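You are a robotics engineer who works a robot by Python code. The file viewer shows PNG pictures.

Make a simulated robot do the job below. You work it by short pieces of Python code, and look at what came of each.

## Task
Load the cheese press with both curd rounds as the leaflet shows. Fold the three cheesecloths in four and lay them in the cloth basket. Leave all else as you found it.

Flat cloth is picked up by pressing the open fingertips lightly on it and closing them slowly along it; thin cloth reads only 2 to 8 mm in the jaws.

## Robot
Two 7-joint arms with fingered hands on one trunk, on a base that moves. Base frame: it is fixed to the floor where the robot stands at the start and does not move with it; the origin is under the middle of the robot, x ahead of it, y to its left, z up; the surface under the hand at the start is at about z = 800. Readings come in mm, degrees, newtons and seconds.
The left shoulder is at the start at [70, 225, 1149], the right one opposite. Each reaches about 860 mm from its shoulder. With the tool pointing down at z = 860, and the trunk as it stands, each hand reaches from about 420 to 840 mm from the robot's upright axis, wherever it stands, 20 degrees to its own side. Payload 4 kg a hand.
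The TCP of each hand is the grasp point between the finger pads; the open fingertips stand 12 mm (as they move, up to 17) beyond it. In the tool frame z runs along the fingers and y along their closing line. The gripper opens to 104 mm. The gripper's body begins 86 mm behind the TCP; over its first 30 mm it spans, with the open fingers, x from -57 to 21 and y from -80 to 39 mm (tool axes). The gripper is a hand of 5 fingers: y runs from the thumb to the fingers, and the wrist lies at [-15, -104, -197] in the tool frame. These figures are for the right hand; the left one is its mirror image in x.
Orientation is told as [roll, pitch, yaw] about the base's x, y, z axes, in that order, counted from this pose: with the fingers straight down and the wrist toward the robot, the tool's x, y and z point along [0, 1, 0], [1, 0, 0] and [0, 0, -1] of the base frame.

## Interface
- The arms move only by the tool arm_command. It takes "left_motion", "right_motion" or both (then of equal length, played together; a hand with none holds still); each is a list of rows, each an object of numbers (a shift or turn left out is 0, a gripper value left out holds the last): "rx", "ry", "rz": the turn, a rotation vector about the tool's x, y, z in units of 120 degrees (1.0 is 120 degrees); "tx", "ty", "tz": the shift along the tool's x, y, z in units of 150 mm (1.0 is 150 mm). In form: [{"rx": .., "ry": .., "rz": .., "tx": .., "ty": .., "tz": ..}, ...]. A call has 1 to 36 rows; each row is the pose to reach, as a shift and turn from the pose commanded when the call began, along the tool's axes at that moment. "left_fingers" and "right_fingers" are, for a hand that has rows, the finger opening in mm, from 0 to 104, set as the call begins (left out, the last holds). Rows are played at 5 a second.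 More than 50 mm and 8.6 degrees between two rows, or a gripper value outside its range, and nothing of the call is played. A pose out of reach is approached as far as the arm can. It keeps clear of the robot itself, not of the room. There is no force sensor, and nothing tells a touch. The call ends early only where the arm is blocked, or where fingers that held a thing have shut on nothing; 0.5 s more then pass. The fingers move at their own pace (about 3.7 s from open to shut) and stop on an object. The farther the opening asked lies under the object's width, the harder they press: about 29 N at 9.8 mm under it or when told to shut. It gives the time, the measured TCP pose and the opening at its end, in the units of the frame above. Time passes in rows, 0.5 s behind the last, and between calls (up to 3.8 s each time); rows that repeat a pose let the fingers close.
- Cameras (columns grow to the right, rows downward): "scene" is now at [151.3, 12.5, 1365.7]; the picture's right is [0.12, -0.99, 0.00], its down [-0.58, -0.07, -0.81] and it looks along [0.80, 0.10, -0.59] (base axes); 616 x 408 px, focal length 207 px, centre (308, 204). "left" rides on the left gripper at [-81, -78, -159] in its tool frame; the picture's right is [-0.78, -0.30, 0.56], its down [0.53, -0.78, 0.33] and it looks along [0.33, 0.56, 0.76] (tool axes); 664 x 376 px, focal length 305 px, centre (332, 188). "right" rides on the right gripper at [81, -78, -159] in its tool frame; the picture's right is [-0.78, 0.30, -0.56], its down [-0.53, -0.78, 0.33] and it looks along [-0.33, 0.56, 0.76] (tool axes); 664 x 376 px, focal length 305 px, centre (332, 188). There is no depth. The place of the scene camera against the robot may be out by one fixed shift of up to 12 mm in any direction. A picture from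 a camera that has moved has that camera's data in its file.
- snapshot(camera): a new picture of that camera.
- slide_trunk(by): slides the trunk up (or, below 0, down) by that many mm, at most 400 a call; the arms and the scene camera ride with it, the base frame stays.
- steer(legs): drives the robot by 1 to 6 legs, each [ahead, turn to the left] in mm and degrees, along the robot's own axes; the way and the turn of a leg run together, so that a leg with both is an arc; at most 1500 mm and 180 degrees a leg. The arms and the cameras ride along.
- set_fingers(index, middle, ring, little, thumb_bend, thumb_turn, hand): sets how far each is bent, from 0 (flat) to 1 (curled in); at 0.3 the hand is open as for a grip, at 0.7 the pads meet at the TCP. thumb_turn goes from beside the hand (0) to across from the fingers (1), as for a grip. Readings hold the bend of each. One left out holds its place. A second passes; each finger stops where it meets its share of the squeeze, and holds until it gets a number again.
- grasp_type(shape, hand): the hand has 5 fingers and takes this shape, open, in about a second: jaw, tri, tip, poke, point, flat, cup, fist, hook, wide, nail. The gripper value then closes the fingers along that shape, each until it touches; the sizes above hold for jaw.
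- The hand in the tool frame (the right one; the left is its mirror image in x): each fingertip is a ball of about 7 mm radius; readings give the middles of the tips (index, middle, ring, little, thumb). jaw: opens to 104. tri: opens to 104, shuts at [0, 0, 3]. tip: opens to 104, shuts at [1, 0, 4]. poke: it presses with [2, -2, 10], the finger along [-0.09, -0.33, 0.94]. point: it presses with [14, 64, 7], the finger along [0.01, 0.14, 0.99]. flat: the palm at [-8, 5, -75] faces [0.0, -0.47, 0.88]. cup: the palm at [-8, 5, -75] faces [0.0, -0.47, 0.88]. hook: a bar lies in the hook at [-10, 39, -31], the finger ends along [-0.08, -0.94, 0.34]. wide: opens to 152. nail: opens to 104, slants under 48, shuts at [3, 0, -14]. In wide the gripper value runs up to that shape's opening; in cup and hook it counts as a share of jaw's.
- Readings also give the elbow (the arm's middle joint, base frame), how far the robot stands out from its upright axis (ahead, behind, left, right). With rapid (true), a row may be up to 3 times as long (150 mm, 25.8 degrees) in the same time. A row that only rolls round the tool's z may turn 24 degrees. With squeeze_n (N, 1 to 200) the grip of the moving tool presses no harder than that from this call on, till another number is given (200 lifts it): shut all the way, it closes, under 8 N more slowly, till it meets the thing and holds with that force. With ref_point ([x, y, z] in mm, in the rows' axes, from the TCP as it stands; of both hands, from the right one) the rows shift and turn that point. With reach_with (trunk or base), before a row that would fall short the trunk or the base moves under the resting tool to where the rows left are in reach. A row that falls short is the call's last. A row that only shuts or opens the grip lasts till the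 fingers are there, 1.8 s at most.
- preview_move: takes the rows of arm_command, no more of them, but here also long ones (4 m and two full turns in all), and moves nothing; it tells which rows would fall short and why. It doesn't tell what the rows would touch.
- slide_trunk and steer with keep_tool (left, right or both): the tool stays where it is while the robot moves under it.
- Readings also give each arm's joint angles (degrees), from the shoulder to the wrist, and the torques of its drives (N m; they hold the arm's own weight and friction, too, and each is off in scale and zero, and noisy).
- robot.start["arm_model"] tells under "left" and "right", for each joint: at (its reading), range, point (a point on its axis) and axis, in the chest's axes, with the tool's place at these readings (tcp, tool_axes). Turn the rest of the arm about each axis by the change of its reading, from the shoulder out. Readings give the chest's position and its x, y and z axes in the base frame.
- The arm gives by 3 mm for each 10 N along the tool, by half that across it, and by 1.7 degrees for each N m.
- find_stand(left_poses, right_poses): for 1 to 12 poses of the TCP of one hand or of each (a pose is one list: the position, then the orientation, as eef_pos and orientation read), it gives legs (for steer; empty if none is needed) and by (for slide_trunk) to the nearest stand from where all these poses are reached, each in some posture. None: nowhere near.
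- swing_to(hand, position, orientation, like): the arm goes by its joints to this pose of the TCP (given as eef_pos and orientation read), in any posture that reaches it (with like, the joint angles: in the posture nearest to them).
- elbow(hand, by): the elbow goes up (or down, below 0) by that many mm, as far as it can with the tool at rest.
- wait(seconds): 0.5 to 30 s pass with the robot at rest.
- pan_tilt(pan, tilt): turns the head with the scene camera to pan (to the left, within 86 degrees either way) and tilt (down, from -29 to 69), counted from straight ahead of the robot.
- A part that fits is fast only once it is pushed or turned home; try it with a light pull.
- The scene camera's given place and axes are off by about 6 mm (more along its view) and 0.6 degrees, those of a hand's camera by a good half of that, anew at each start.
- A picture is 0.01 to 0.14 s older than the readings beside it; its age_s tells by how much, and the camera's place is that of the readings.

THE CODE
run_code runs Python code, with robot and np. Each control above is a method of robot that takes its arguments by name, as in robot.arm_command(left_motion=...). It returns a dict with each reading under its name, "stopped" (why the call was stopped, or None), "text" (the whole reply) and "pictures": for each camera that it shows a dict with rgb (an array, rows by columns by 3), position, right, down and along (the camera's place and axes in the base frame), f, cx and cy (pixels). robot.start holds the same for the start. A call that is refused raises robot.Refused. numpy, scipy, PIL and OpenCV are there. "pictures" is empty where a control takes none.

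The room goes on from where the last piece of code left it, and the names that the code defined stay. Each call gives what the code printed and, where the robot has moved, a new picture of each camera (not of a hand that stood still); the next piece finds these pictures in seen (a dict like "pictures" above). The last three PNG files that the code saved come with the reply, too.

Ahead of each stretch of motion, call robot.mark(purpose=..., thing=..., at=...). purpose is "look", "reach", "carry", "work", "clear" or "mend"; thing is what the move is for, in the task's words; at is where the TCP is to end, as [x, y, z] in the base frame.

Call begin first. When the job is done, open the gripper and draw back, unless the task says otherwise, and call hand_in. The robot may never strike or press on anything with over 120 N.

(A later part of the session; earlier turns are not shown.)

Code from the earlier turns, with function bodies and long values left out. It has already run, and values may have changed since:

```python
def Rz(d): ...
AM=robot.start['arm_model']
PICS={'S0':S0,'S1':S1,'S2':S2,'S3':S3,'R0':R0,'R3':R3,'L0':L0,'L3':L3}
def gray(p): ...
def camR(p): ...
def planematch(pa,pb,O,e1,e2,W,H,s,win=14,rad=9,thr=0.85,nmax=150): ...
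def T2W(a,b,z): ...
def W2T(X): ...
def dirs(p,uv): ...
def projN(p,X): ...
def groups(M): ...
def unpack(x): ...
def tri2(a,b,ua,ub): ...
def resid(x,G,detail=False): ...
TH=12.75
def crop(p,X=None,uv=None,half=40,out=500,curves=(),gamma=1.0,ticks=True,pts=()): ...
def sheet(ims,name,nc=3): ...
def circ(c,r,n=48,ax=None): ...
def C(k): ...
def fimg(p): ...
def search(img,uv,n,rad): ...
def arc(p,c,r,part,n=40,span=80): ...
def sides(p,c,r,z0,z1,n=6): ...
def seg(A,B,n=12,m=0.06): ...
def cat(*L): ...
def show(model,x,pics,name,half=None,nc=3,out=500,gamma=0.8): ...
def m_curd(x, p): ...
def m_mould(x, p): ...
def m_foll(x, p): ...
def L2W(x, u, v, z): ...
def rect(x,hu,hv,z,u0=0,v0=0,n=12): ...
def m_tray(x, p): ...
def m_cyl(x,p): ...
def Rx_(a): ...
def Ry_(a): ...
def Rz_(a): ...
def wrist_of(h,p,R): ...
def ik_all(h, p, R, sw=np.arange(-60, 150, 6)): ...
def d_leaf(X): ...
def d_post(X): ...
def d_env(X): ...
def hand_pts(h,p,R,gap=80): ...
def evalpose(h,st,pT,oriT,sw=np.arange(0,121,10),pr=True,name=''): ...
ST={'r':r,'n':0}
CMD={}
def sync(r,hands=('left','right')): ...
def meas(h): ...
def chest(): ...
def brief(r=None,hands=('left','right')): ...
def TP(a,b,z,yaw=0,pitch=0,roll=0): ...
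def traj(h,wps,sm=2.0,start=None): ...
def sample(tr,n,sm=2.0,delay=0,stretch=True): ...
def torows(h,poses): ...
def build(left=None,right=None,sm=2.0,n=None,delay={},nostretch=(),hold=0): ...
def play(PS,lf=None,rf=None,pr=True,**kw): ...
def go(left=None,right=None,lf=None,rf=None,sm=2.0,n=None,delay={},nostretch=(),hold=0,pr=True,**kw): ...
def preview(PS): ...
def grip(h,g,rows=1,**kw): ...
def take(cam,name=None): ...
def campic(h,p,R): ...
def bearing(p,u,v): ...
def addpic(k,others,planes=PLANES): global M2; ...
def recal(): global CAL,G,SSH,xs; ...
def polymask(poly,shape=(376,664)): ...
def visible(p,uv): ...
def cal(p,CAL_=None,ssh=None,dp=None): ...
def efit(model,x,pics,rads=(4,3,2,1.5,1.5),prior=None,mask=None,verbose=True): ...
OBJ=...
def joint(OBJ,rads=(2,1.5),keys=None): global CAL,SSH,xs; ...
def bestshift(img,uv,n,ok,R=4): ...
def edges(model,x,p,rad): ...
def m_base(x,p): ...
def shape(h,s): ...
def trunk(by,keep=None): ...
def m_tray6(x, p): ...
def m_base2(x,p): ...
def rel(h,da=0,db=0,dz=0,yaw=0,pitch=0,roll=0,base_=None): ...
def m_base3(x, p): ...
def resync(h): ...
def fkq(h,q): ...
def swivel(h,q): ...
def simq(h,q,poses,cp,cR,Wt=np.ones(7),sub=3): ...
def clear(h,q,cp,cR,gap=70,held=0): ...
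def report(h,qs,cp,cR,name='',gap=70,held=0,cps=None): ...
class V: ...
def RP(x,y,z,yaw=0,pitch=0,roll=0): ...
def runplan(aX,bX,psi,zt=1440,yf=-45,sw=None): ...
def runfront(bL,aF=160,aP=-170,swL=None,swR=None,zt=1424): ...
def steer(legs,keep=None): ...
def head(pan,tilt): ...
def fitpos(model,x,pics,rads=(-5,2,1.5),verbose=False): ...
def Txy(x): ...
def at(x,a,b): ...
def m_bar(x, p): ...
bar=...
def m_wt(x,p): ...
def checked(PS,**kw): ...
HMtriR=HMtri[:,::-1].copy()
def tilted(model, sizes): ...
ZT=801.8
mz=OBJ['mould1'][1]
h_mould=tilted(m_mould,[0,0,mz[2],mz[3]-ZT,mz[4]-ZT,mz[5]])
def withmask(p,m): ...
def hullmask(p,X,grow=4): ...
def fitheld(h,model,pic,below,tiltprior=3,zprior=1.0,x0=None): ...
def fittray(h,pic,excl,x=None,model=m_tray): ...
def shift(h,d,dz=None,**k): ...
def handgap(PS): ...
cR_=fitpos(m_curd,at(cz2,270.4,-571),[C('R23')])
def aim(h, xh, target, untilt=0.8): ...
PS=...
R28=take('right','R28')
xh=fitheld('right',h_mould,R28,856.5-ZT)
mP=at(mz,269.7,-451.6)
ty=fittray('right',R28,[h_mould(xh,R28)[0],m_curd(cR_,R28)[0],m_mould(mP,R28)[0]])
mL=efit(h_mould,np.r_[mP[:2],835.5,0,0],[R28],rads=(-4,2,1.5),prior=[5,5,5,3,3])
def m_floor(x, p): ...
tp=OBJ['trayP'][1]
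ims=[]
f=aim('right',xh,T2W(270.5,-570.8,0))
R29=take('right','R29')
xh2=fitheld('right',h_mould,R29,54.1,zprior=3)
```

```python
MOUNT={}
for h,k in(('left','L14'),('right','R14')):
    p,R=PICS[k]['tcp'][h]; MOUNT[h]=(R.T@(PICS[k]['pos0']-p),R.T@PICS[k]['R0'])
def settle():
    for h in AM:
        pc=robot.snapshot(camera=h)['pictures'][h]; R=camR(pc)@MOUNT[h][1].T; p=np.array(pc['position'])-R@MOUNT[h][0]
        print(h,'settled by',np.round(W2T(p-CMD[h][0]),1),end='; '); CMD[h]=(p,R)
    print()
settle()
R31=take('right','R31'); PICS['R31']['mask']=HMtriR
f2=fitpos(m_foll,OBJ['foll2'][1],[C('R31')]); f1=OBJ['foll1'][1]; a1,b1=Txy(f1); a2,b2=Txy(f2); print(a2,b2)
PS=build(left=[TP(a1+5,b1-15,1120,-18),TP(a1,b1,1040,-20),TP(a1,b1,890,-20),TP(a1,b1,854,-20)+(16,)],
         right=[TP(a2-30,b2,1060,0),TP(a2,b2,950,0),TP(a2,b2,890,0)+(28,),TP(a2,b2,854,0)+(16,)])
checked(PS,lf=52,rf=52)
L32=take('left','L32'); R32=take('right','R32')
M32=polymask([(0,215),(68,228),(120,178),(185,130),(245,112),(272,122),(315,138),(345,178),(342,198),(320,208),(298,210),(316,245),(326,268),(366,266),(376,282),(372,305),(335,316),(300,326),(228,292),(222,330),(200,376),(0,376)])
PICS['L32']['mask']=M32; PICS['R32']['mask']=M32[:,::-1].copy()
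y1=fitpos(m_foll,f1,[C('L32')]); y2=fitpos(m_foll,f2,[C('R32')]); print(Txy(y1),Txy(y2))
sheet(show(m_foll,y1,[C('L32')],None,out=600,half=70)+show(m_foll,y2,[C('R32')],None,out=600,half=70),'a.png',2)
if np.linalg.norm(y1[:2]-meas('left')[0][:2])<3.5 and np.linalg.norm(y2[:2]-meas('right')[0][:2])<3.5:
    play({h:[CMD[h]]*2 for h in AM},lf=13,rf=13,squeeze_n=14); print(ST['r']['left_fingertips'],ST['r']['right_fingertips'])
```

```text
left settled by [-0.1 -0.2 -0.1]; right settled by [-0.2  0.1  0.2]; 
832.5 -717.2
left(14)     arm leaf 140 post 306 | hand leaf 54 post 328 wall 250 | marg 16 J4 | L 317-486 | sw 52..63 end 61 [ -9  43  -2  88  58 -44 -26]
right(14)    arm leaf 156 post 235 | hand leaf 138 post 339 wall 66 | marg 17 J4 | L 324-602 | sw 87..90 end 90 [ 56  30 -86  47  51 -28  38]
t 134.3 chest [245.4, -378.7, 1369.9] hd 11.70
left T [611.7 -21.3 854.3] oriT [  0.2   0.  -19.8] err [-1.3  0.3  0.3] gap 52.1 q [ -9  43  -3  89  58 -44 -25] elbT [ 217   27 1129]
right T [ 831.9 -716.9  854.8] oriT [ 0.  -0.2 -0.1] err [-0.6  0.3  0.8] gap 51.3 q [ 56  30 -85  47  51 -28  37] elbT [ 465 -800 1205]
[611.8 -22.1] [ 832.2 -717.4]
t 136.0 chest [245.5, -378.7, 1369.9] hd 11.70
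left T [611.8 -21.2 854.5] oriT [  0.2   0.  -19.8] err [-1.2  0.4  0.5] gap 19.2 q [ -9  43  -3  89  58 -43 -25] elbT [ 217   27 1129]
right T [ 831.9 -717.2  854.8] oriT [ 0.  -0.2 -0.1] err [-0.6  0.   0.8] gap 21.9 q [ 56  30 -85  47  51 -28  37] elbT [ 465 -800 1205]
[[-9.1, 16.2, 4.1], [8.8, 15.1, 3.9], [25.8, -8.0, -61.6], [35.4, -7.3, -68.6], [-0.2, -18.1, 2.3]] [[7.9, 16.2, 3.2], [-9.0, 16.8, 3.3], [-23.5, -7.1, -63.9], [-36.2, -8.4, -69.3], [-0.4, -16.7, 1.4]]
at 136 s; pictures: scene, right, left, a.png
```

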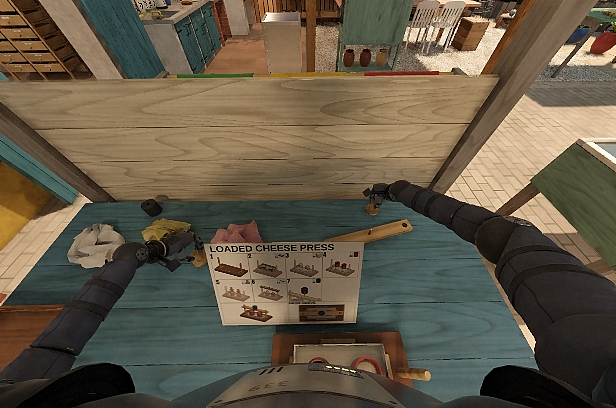

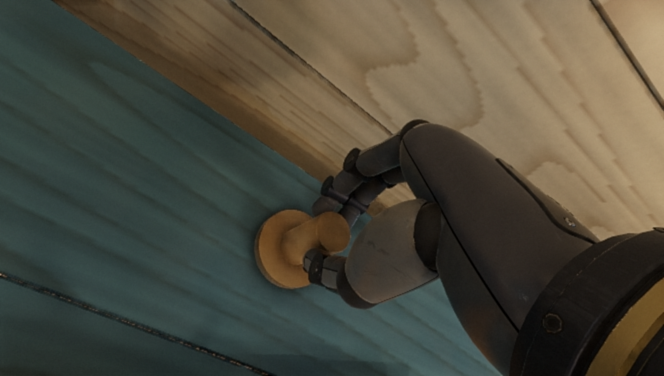

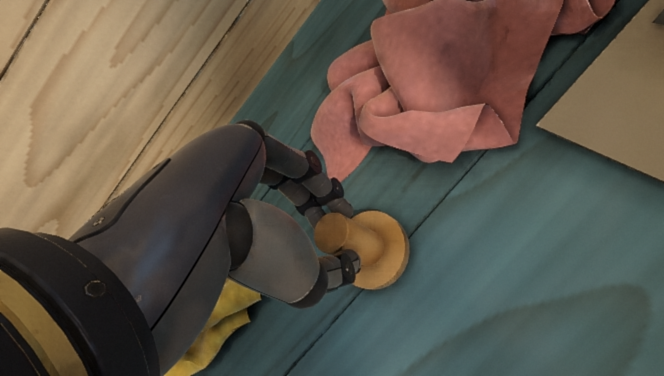

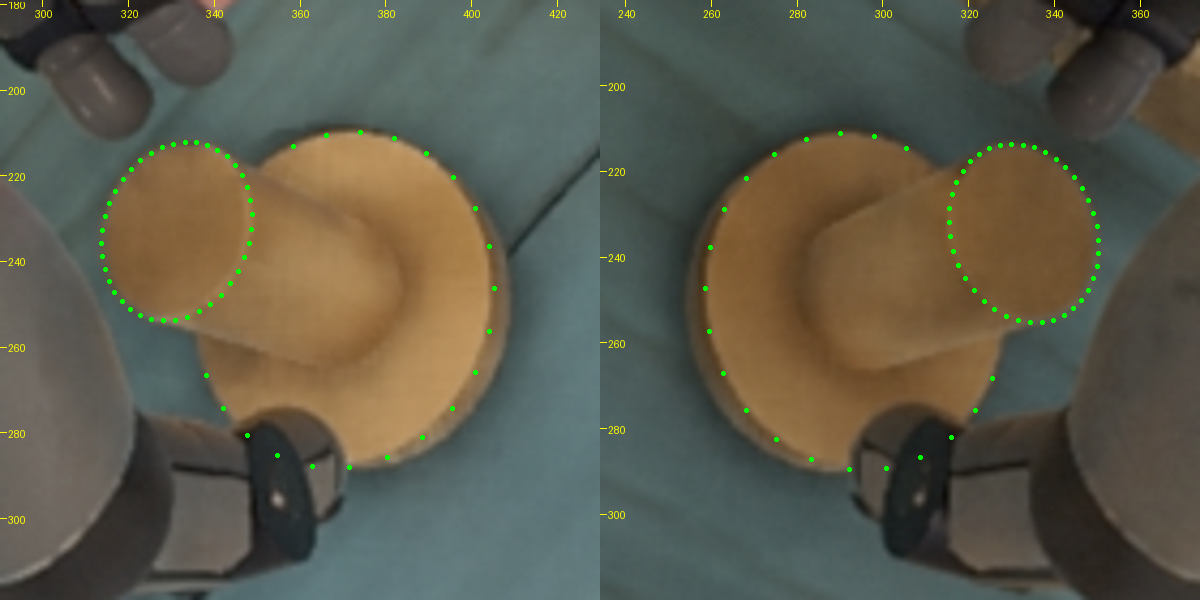

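```python
robot.mark(purpose="carry", thing="both followers into the moulds", at=T2W(270,-452,935).tolist())
checked(build(left=[rel('left',0,0,50)+(22,),TP(615,-25,1050,-20),TP(620,-50,1150,-16),RP(480,240,1155,-10)],right=[rel('right',0,0,50)+(22,),TP(790,-712,1070,2),RP(480,-265,1155,8)]))
steer([[-320,0]])
settle()
checked(build(left=[TP(282,-400,1120,-12),TP(270.5,-451.5,1055,-10),TP(270.5,-451.5,972,-10)+(30,)]))
L33=take('left','L33')
GRIPM3=polymask([(0,215),(68,228),(120,178),(185,130),(245,112),(272,122),(315,138),(345,180),(357,205),(352,218),(322,212),(312,226),(316,254),(345,246),(364,252),(364,280),(345,290),(328,296),(310,312),(228,292),(222,330),(200,376),(0,376)])
GM={'left':GRIPM3,'right':GRIPM3[:,::-1].copy()}
fz=OBJ['foll1'][1]
def m_foll2(x,p): return cat(arc(p,[x[0],x[1],x[3]],x[2],'near',n=60,span=135),arc(p,[x[0],x[1],x[5]],x[4],'all'),sides(p,x,x[4],x[3]+8,x[5]-8))
h_foll=tilted(m_foll2,[0,0,fz[2],fz[3]-ZT,fz[4],fz[5]-ZT])
xh=fitheld('left',h_foll,L33,854.5-ZT)
def fitmould(h,pic,x0,excl):
    m=GM[h].copy()
    for X in excl: m=np.maximum(m,hullmask(pic,X,3))
    def mm(x,p): return cat(m_mould(x,p),arc(p,[x[0],x[1],x[3]],x[2],'near'))
    y=efit(mm,x0,[withmask(pic,m)],rads=(-3,2,1.5),prior=[3,3,0,0,0,0],verbose=False); print('mould',Txy(y)); return y
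mP=at(mz,269.8,-452); mP[3:5]+=836.5-ZT; mQ=at(mP,270.2,-570.7)
folhull=lambda x:np.vstack([h_foll(x,L33)[0],circ(x[:3]+[0,0,3],29)])
ty=fittray('left',L33,[folhull(xh),m_mould(mP,L33)[0],m_mould(mQ,L33)[0]])
yP=fitmould('left',L33,mP,[folhull(xh)]); yQ=fitmould('left',L33,mQ,[folhull(xh)])
crop(L33,uv=(385,250),half=75,out=1000,pts=np.vstack([h_foll(xh,L33)[0],m_mould(yP,L33)[0]]),gamma=0.8).save('a.png')
```

```text
left(14)     arm leaf 140 post 309 | hand leaf 54 post 329 wall 250 | marg 15 J4 | L 314-483 | sw 52..64 end 52 [ 32  49 -22 129  47 -93  34]
right(14)    arm leaf 157 post 235 | hand leaf 149 post 338 wall 66 | marg 16 J4 | L 317-601 | sw 86..89 end 86 [ 75  73 -77 128  58 -67  52]
t 139.3 chest [245.5, -378.7, 1370.5] hd 11.70
left T [ 639.5 -192.5 1155.7] oriT [  0.2   0.  -11.3] err [-0.9 -0.1  0.8] gap 18.4 q [ 32  49 -22 129  47 -93  34] elbT [ 365   43 1192]
right T [ 629.6 -697.3 1155.3] oriT [-0.1 -0.1  6.9] err [-1.5  0.   0.4] gap 21.3 q [ 74  73 -76 128  57 -67  52] elbT [ 327 -962 1344]
t 141.8 chest [-65.4, -443.5, 1370.5] hd 11.78
left T [ 321.7 -186.1 1156.7] oriT [  0.2  -0.3 -10.8] err [0. 0. 0.] gap 18.4 q [ 31  49 -22 129  46 -93  35] elbT [  49   48 1191]
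right T [ 313.  -690.9 1155.9] oriT [-0.  -0.1  7.1] err [0. 0. 0.] gap 21.3 q [ 74  73 -76 128  57 -67  52] elbT [  12 -956 1344]
axis T [-161.7 -418.1 1370.5] hdT -0.97 [-60.5, -444.0, 11.8]
left settled by [-0.2 -0.3 -0.1]; right settled by [0.  0.1 0.1]; 
left(12)     arm leaf 332 post 145 | hand leaf 143 post 59 wall 572 | marg 7 J6 | L 298-396 | sw 39..51 end 39 [ 30  15 -67 111   2 -90  61]
t 144.6 chest [-63.5, -443.4, 1370.0] hd 11.78
left T [ 272.  -451.5  971.1] oriT [  0.    0.  -10.3] err [ 1.5  0.  -0.9] gap 18.6 q [ 30  15 -67 111   2 -89  60] elbT [  83 -130 1094]
held: T [ 272.6 -451.9  917.8] tilt a,b [-0.9  0.3] in tool [-0.3  0.7 53.3]
tray [ 269.7 -511.2] yaw 0.00 pedL [ 269.7 -451.2  842. ] pedR [ 269.7 -571.2  842. ]
mould [ 270.1 -452. ]
mould [ 269.5 -571. ]
at 145 s; pictures: scene, right, left, a.png
```

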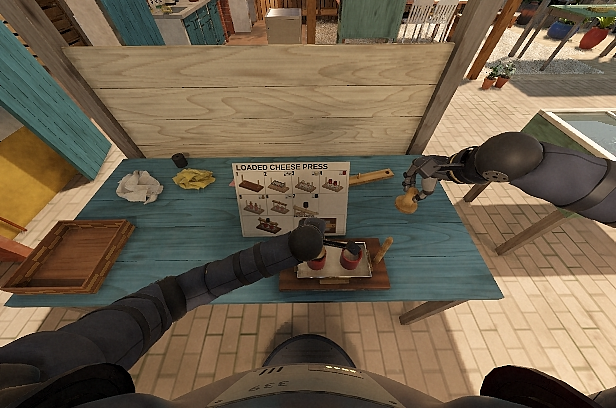

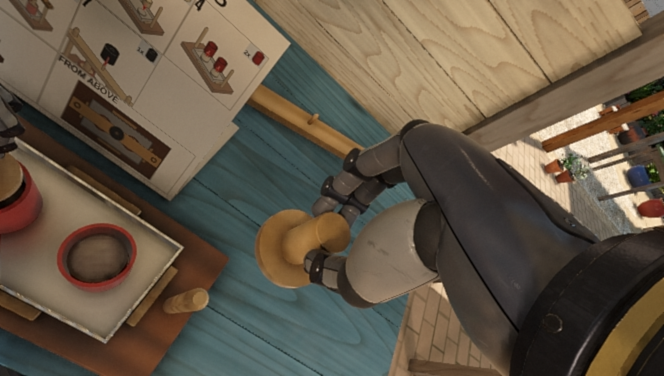

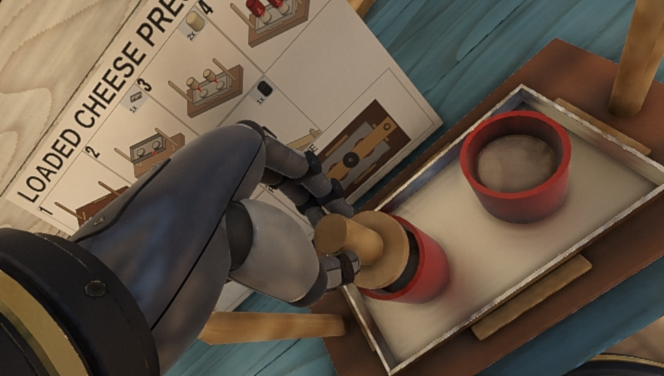

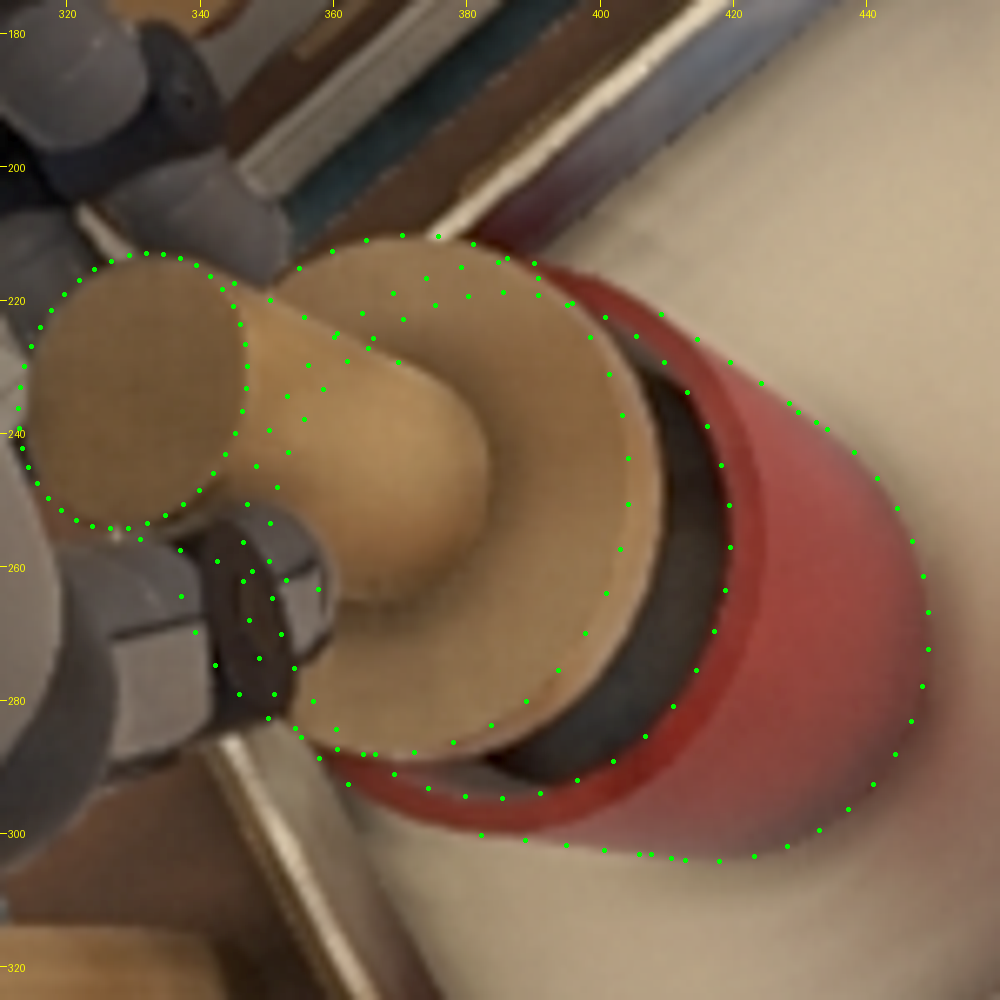

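```python
def insert(h,xh,target,zs,zend,untilt=0.8,v=(4,7,4)):
    # line up at zs, trim by the reading, then go down to zend
    resync(h); f=aim(h,xh,target,untilt)
    go(**{h:[f(zs)+(5,)]},sm=1,hold=1)
    e=f(zs)[0]-meas(h)[0]; e[2]=0; e*=0.8; print('trim',np.round(W2T(e),1))
    g=lambda z:(f(z)[0]+e,f(z)[1])
    go(**{h:[g(zs-10)+(v[0],),g(zend+5)+(v[1],),g(zend)+(v[2],)]},sm=1.5)
insert('left',xh,T2W(270.0,-451.9,0),910.5,881.5)
L34=take('left','L34'); xh2=fitheld('left',h_foll,L34,53.3,zprior=3)
crop(L34,uv=(365,245),half=75,out=800,pts=h_foll(xh2,L34)[0],gamma=0.8).save('a.png')
```

```text
t 145.5 chest [-63.4, -443.3, 1370.0] hd 11.78
left T [ 269.7 -452.2  963.8] oriT [  0.6   0.1 -10.2] err [ 0.5 -0.  -0. ] gap 18.6 q [ 30  15 -67 110   1 -89  60] elbT [  81 -131 1092]
trim [-0.4  0.   0. ]
t 147.4 chest [-64.0, -443.3, 1370.1] hd 11.78
left T [ 269.3 -452.1  937.4] oriT [  0.5   0.  -10.2] err [0.6 0.1 2.6] gap 18.9 q [ 28  15 -68 107  -1 -85  61] elbT [  72 -129 1087]
held: T [ 271.2 -451.4  881.9] tilt a,b [-0.7  0.5] in tool [ 0.6  1.8 55.5]
at 147 s; pictures: scene, left, a.png
```

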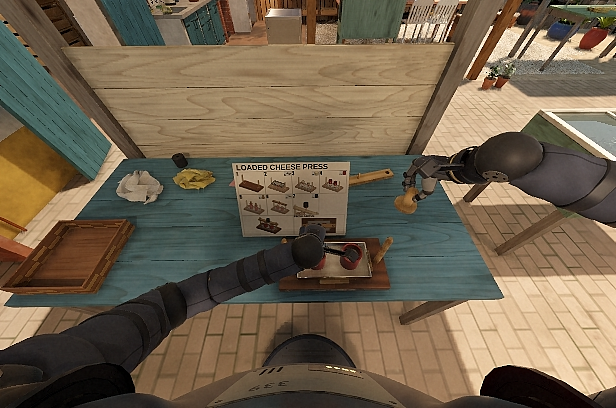

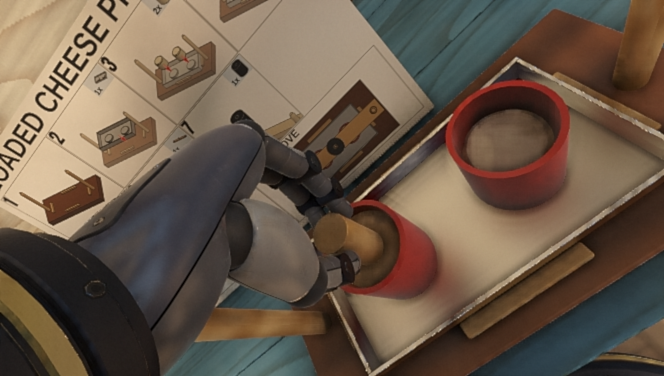

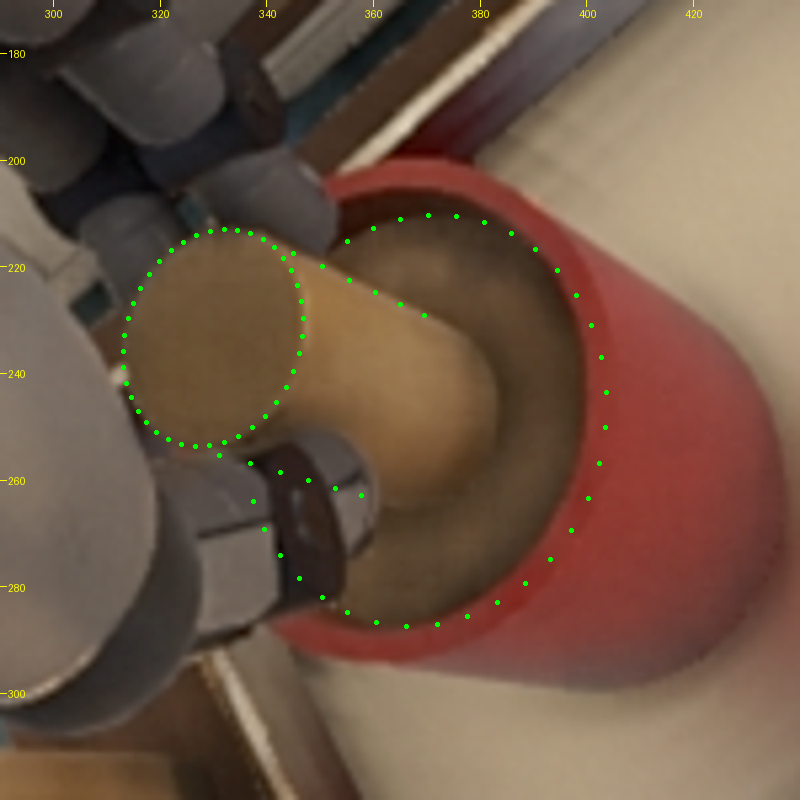

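```python
print(ST['r']['left_fingertips'],ST['r']['left_bend'])
robot.mark(purpose="clear", thing="first follower", at=T2W(320,-180,1140).tolist())
grip('left',48,rows=1); print(ST['r']['left_fingertips'])
robot.mark(purpose="carry", thing="second follower", at=T2W(270,-571,935).tolist())
resync('right')
PS=build(left=[rel('left',0,0,45)+(26,),TP(275,-440,1070,-10),RP(480,250,1140,-10)],right=[TP(280,-600,1110,10),TP(270,-570.8,1055,10),TP(270,-570.8,972,10)+(30,)],delay={'right':6},nostretch=('left',))
print('hand gap',handgap(PS)); assert handgap(PS)>25
checked(PS,lf=90)
R35=take('right','R35')
xh=fitheld('right',h_foll,R35,854.8-ZT)
folhull=lambda x,p:np.vstack([h_foll(x,p)[0],circ(x[:3]+[0,0,3],29)])
ty=fittray('right',R35,[folhull(xh,R35),m_mould(mP,R35)[0],m_mould(mQ,R35)[0]])
yQ=fitmould('right',R35,mQ,[folhull(xh,R35)])
def m_stem(x,p): return cat(arc(p,[x[0],x[1],x[2]],13,'all'),sides(p,x,13,x[2]-35,x[2]-5))
sL=efit(m_stem,np.r_[mP[:2],943.5],[R35],rads=(-4,2,1.5),prior=[3,3,4]); print('stemL',W2T(sL))
sheet([crop(R35,uv=(279,250),half=75,out=750,pts=np.vstack([h_foll(xh,R35)[0],m_mould(yQ,R35)[0]]),gamma=0.8),crop(R35,uv=(160,140),half=90,out=750,pts=m_stem(sL,R35)[0],gamma=0.8)],'a.png',2)
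```

```text
[[-8.1, 14.8, 4.5], [8.3, 14.1, 3.6], [24.6, -4.2, -65.9], [37.0, -5.6, -70.7], [-0.3, -18.3, 3.5]] [0.64, 0.64, 1.0, 1.0, 0.62, 1.0]
t 149.1 chest [-63.5, -443.3, 1370.0] hd 11.78
left T [ 269.2 -452.3  935.2] oriT [  0.5   0.1 -10.3] err [ 0.5 -0.1  0.4] gap 48.3 q [ 28  15 -68 106  -1 -84  61] elbT [  71 -129 1087]
[[-9.1, 30.8, 4.3], [8.8, 30.8, 4.4], [25.3, -7.5, -57.1], [35.6, -8.1, -61.4], [0.4, -32.0, 2.9]]
hand gap 98.07231654867832
left(15)     arm leaf 319 post 128 | hand leaf 129 post 42 wall 566 | marg 11 J6 | L 301-411 | sw 38..57 end 57 [ 30  53 -24 128  47 -87  35]
right(15)    arm leaf 334 post 160 | hand leaf 144 post 63 wall 579 | marg 9 J4 | L 283-333 | sw 83..86 end 84 [ 53  51 -91 125  17 -67  77]
t 153.1 chest [-63.5, -443.0, 1370.6] hd 11.78
left T [ 324.  -175.9 1140.1] oriT [  0.    0.1 -10.5] err [-0.6  0.7  0.1] gap 90.5 q [ 30  54 -25 128  47 -87  36] elbT [  34   66 1206]
right T [ 270.5 -570.8  972.7] oriT [ 0.1  0.1 10.1] err [0.5 0.  0.7] gap 20.5 q [ 53  52 -90 124  18 -67  76] elbT [  79 -893 1238]
held: T [ 269.9 -570.4  919.5] tilt a,b [-3.3 -4.7] in tool [ 0.3 -0.4 53.2]
tray [ 270.2 -511. ] yaw 0.06 pedL [ 270.1 -451.   842. ] pedR [ 270.2 -571.   842. ]
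mould [ 270.  -570.9]
[ 363.2 -381.4  946.2] n 50 inl 32
stemL [ 270.11 -452.14  946.24]
at 153 s; pictures: scene, right, left, a.png
```

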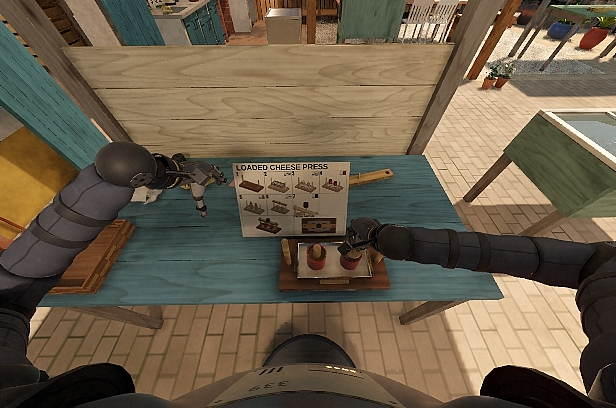

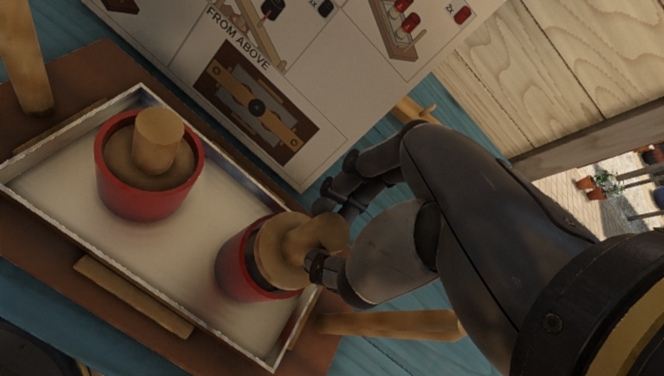

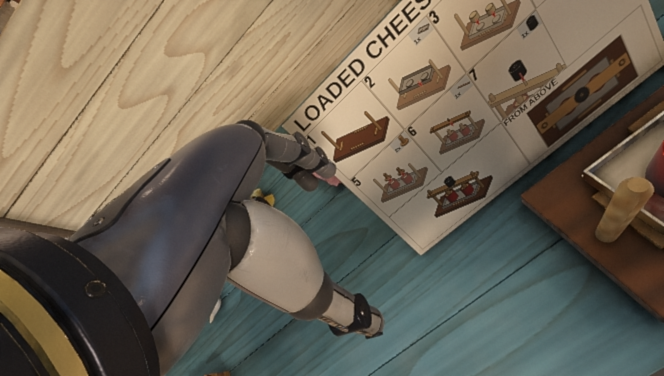

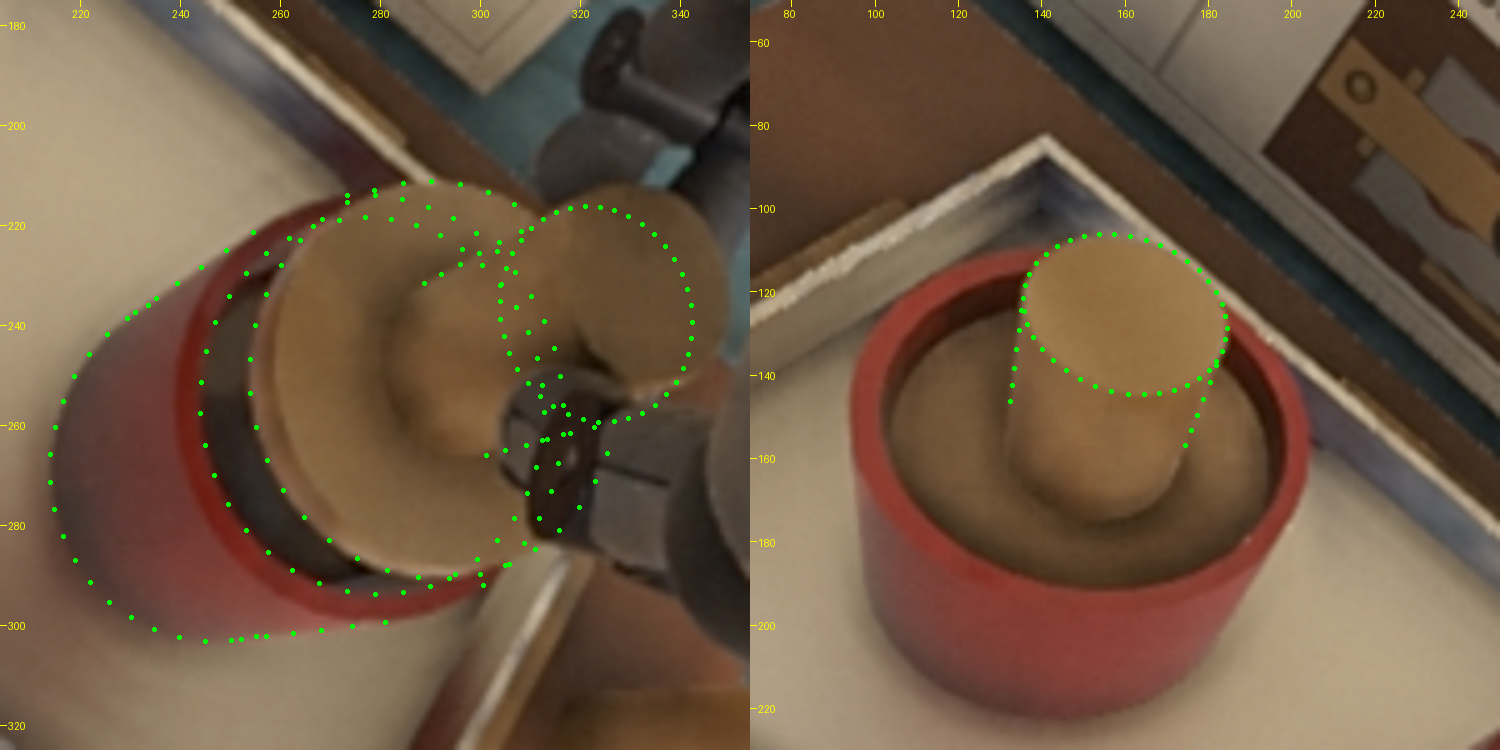

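```python
def m_foll3(x,p): return cat(arc(p,[x[0],x[1],x[3]],x[2],'near',n=60,span=135),arc(p,[x[0],x[1],x[5]],x[4],'all'),arc(p,[x[0],x[1],x[6]],x[2],'near',n=30,span=60))
f3=efit(m_foll3,np.r_[y2,805],[C('R32')],rads=(2,1.5),prior=[0,0,0,0,0,0,3])
h_foll=tilted(m_foll3,[0,0,fz[2],fz[3]-ZT,fz[4],fz[5]-ZT,f3[6]-ZT])
p,R=meas('right')
xh=efit(h_foll,np.r_[p+R@[0,0,53],0,0],[withmask(R35,GM['right'])],rads=(2,1.5,1.5),prior=[5,5,1,3,3]); print(W2T(xh[:3]),xh[3:],R.T@(xh[:3]-p))
crop(R35,uv=(290,250),half=65,out=900,pts=h_foll(xh,R35)[0],gamma=0.8).save('a.png')
```

```text
[ 970.  -516.1   28.7  813.6   13.   863.2  805.3] n 69 inl 49
[ 389.8 -497.4  919.7   -0.3    2.1] n 51 inl 33
[ 270.37 -571.14  919.66] [-0.28  2.05] [-0.43 -0.1  53.04]
at 153 s; pictures: a.png
```

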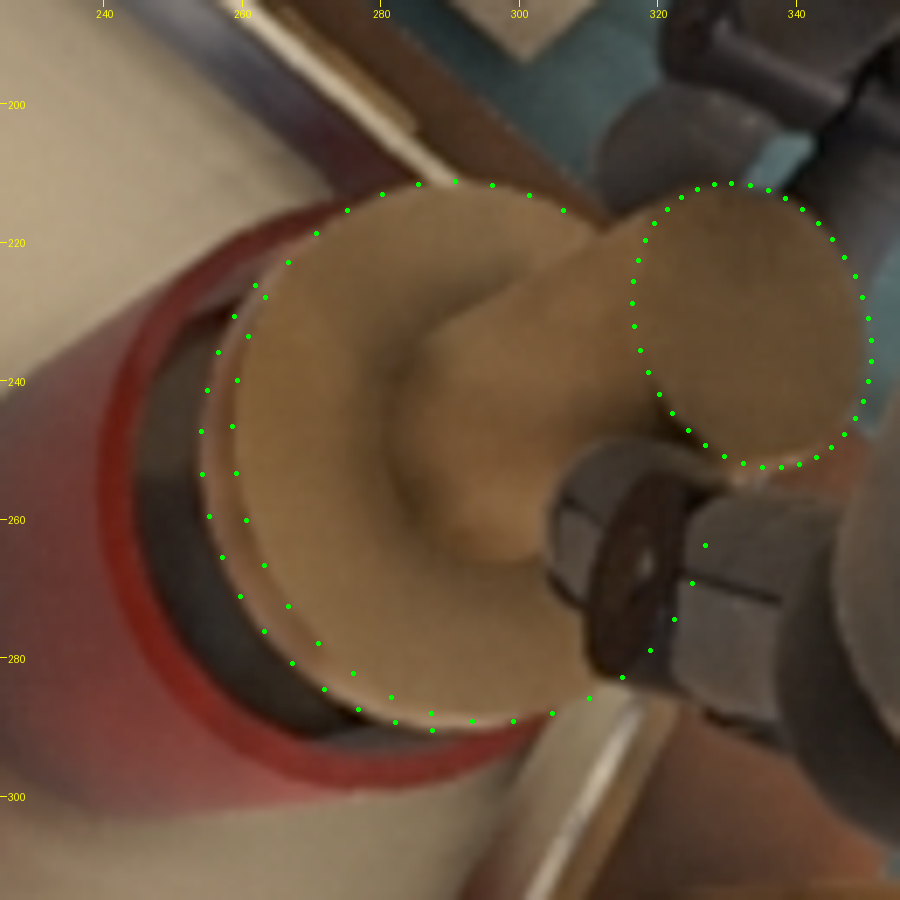

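```python
insert('right',xh,T2W(270.1,-570.9,0),910.5,881.5)
R36=take('right','R36')
p,R=meas('right'); s2=efit(m_stem,np.r_[mQ[:2],944],[withmask(R36,GM['right'])],rads=(3,2,1.5),prior=[3,3,4]); print('stemR',W2T(s2))
sL=efit(m_stem,sL,[R35,R36],rads=(2,1.5),prior=[3,3,4]); print('stemL',W2T(sL))
crop(R36,uv=(299,245),half=75,out=800,pts=m_stem(s2,R36)[0],gamma=0.8).save('a.png')
if p[2]<940:
    robot.mark(purpose="clear", thing="second follower", at=T2W(320,-680,1140).tolist())
    grip('right',48,rows=1)
    checked(build(right=[rel('right',0,0,45)+(26,),TP(275,-580,1070,10),RP(480,-260,1140,12)]),rf=80)
```

```text
t 154.2 chest [-63.4, -443.0, 1370.6] hd 11.78
right T [ 268.3 -570.3  963.6] oriT [-0.2 -1.6 10. ] err [-0.5  0.5  0.1] gap 20.8 q [ 51  51 -91 124  13 -66  78] elbT [  74 -892 1231]
trim [ 0.4 -0.4  0. ]
t 155.9 chest [-64.4, -443.0, 1370.7] hd 11.78
right T [ 268.6 -570.9  937.4] oriT [-0.2 -1.8 10.1] err [-0.4  0.2  2.9] gap 20.8 q [ 48  50 -92 120  10 -64  79] elbT [  71 -888 1219]
[ 390.9 -497.5  944.6] n 19 inl 14
stemR [ 271.48 -571.46  944.62]
[ 363.  -381.6  947.1] n 101 inl 73
stemL [ 269.78 -452.34  947.05]
t 157.6 chest [-63.6, -443.0, 1370.6] hd 11.78
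right T [ 268.9 -570.7  934.8] oriT [-0.3 -1.6 10.1] err [-0.2  0.4  0.3] gap 46.7 q [ 48  50 -92 120  10 -64  79] elbT [  71 -887 1218]
right(9)     arm leaf 322 post 137 | hand leaf 130 post 44 wall 575 | marg 10 J4 | L 292-350 | sw 83..87 end 87 [ 73  73 -77 127  57 -63  48]
t 160.6 chest [-63.6, -443.1, 1370.3] hd 11.78
right T [ 314.7 -685.  1139.3] oriT [-0.3 -0.1 10.8] err [-1.2  1.  -0.7] gap 81.8 q [ 73  73 -78 128  56 -64  49] elbT [  13 -956 1340]
at 161 s; pictures: scene, right, a.png
```

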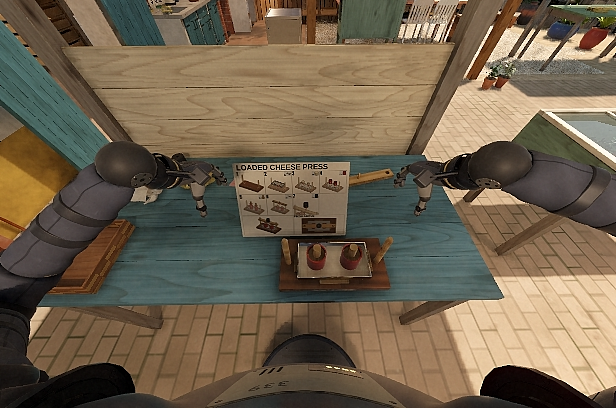

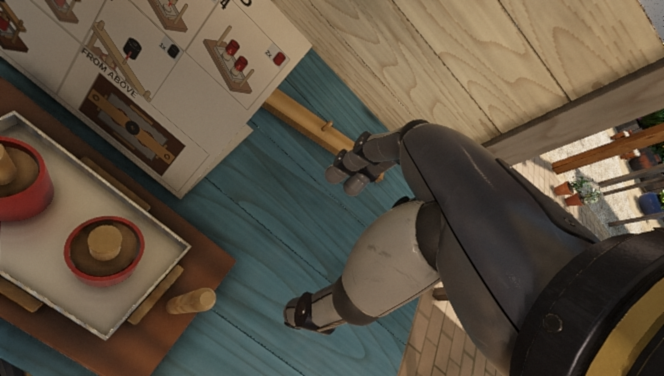

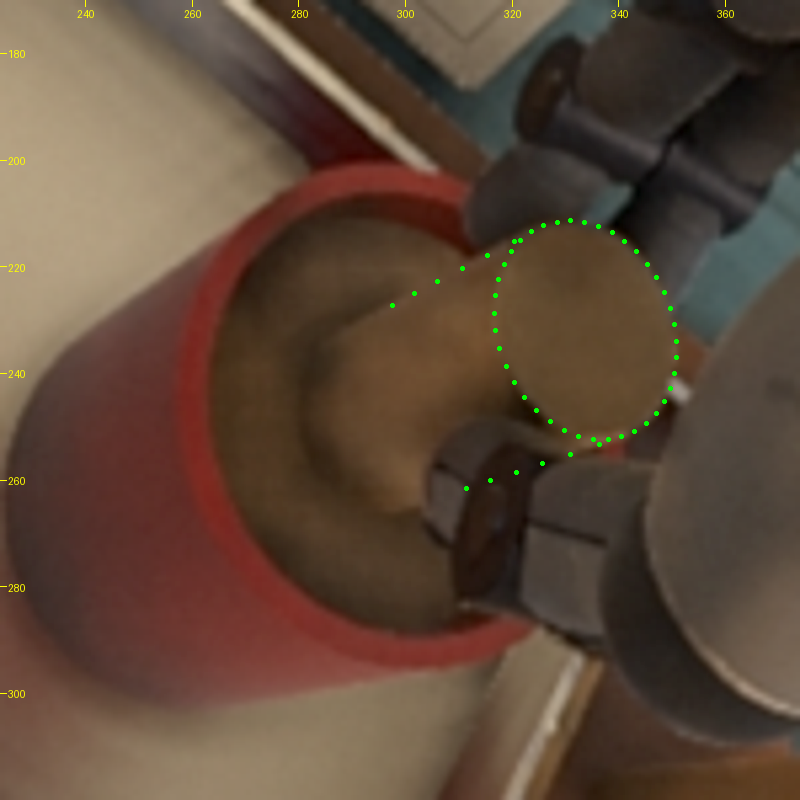

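```python
robot.mark(purpose="reach", thing="press bar", at=T2W(703,-674,817).tolist())
shape('right','jaw')
steer([[285,0]])
settle()
R37=take('right','R37'); S37=take('scene','S37')
bar2=efit(m_bar,bar,[C('R37'),C('S37')],rads=(-4,2,1.5),prior=[20,20,3,0,0,0,0,0]); print(Txy(bar2),bar2[2]-TH)
yb=bar2[2]-TH; g=W2T(L2W(bar2,0,4,0))
PS=build(right=[TP(g[0]-15,g[1]-15,1080,yb),TP(g[0],g[1],960,yb),TP(g[0],g[1],870,yb),TP(g[0],g[1],817,yb)+(18,)])
checked(PS,rf=74)
R38=take('right','R38'); S38=take('scene','S38')
bar3=efit(m_bar,bar2,[C('R38')],rads=(-4,2,1.5),prior=[20,20,3,0,0,0,0,0]); print(Txy(bar3),bar3[2]-TH)
crop(R38,uv=(215,188),half=200,out=900,pts=m_bar(bar3,R38)[0],gamma=0.8).save('a.png')
if np.linalg.norm(bar3[:2]-bar2[:2])<3:
    grip('right',32,rows=2,squeeze_n=24); print(ST['r']['right_fingertips'])
```

```text
t 164.0 chest [214.4, -385.8, 1370.3] hd 11.49
left T [ 608.4 -184.3 1139.4] oriT [ -0.1   0.1 -10.8] err [0. 0. 0.] gap 90.5 q [ 30  54 -25 128  47 -87  36] elbT [ 319   59 1206]
right T [ 597.2 -693.3 1139. ] oriT [-0.2 -0.1 10.5] err [0. 0. 0.] gap 97.2 q [ 73  73 -78 128  56 -64  49] elbT [ 293 -962 1340]
axis T [ 124.  -423.6 1370.3] hdT -1.26 [213.0, -385.3, 11.6]
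left settled by [-1.5 -0.3  0.4]; right settled by [-2.5  0.1  1.3]; 
[ 835.5 -505.7   27.4   24.3  185.3  820.9  160.1   10.9] n 217 inl 183
[ 703.3 -677.6] 14.644276292149137
right(13)    arm leaf 101 post 208 | hand leaf 36 post 279 wall 186 | marg 17 J4 | L 326-551 | sw 87..91 end 91 [ 48  39 -86  69  36 -25  44]
t 167.7 chest [212.6, -386.1, 1369.9] hd 11.49
right T [ 703.2 -673.3  816.4] oriT [-0.2  0.1 14.6] err [ 1.   0.5 -0.6] gap 74.0 q [ 47  38 -85  68  36 -25  42] elbT [ 383 -843 1187]
[ 835.3 -505.7   27.3   24.3  185.3  820.9  160.1   10.9] n 48 inl 23
[ 703.1 -677.6] 14.589242578836998
t 169.6 chest [212.7, -386.1, 1369.9] hd 11.49
right T [ 703.2 -673.6  816.2] oriT [-0.2  0.1 14.8] err [ 0.9  0.2 -0.8] gap 37.8 q [ 47  38 -86  68  36 -25  42] elbT [ 383 -843 1187]
[[6.0, 24.9, 3.9], [-10.9, 26.9, 3.6], [-27.1, 26.4, -0.2], [-43.1, 22.1, -12.0], [0.3, -31.1, 3.4]]
at 170 s; pictures: scene, right, left, a.png
```

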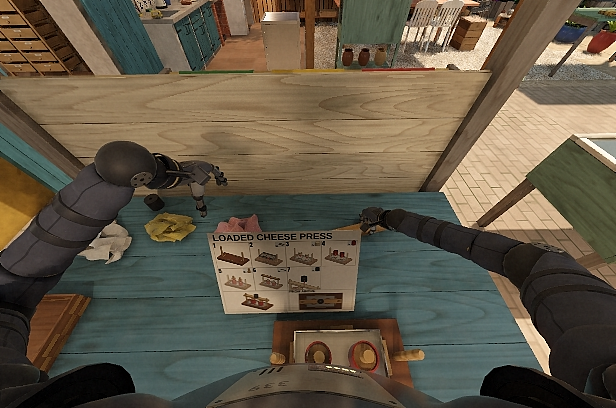

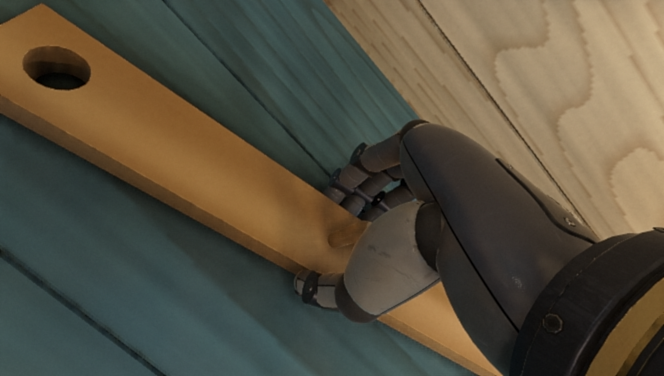

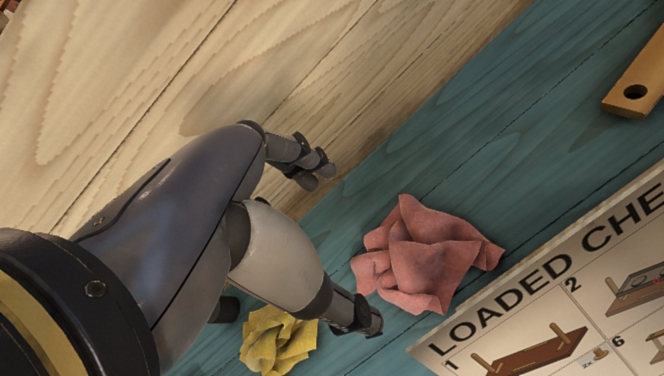

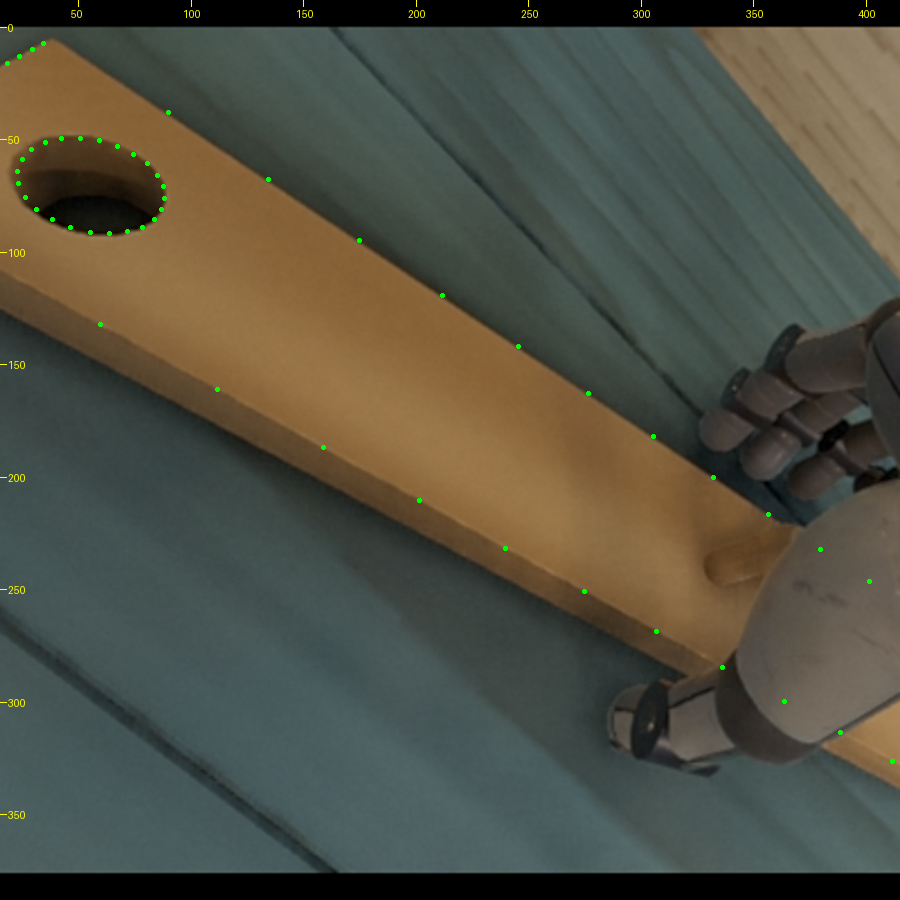

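```python
def m_post(x,p): # cx,cy,r, lean a, lean b
    X,D=sides(p,x,x[2],845,985,n=24); X=X+np.outer(X[:,2]-990,T2W(x[3],x[4],0))/1000; return X,D
bb=OBJ['base'][1]
PL=efit(m_post,np.r_[L2W(bb,0,160,0)[:2],10.2,0,0],[C(k) for k in('R11','R13','R14','R22','R28','R29','R35','R36','L19','L26','L33')],rads=(3,2,1.5),prior=[5,5,2,0,0]); print(Txy(PL))
PR=efit(m_post,np.r_[L2W(bb,0,-160,0)[:2],10.2,0,0],[C(k) for k in('R19','R22','R28','R30','R35','L19','L26','L27','L33','L34')],rads=(3,2,1.5),prior=[5,5,2,0,0]); print(Txy(PR))
sheet([crop(C(k),X=np.r_[P_[:2],990],half=30,out=500,pts=[np.r_[P_[:2],z] for z in(990,1000,1010)],gamma=0.8) for k,P_ in(('R14',PL),('R30',PR),('S24',PR))],'a.png')
robot.mark(purpose="carry", thing="press bar onto the posts", at=T2W(270,-508,962).tolist())
checked(build(right=[rel('right',0,0,40)+(18,),TP(705,-674,1090,12),RP(500,-200,1135,1)]))
steer([[-300,0]])
settle()
```

```text
[ 340.4 -284.8   10.1    0.     0. ] n 229 inl 170
[ 269.1 -352.9]
[ 411.6 -595.3    9.9    0.     0. ] n 228 inl 187
[ 270.  -671.4]
right(12)    arm leaf 101 post 209 | hand leaf 38 post 279 wall 185 | marg 18 J4 | L 328-549 | sw 82..91 end 82 [ 72  58 -77 126  47 -79  68]
t 172.5 chest [213.1, -386.3, 1370.1] hd 11.49
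right T [ 618.9 -635.1 1134.7] oriT [ 0.2  0.1 -0.3] err [ 0.9 -0.6 -0.2] gap 37.5 q [ 73  58 -78 126  47 -78  68] elbT [ 366 -923 1317]
t 174.9 chest [-81.3, -445.2, 1370.2] hd 11.19
left T [ 308.7 -179.5 1140.8] oriT [  0.   0. -11.] err [0. 0. 0.] gap 90.5 q [ 30  54 -25 128  47 -87  36] elbT [  23   66 1206]
right T [ 318.3 -630.2 1135.2] oriT [ 0.2  0.1 -0.4] err [0. 0. 0.] gap 37.8 q [ 73  58 -78 125  47 -78  68] elbT [  65 -917 1317]
axis T [-177.5 -416.3 1370.2] hdT -1.56 [-78.0, -443.2, 11.1]
left settled by [-0.1 -0.4 -0.1]; right settled by [-0.1  0.1  0.1];
at 175 s; pictures: scene, right, left, a.png
```

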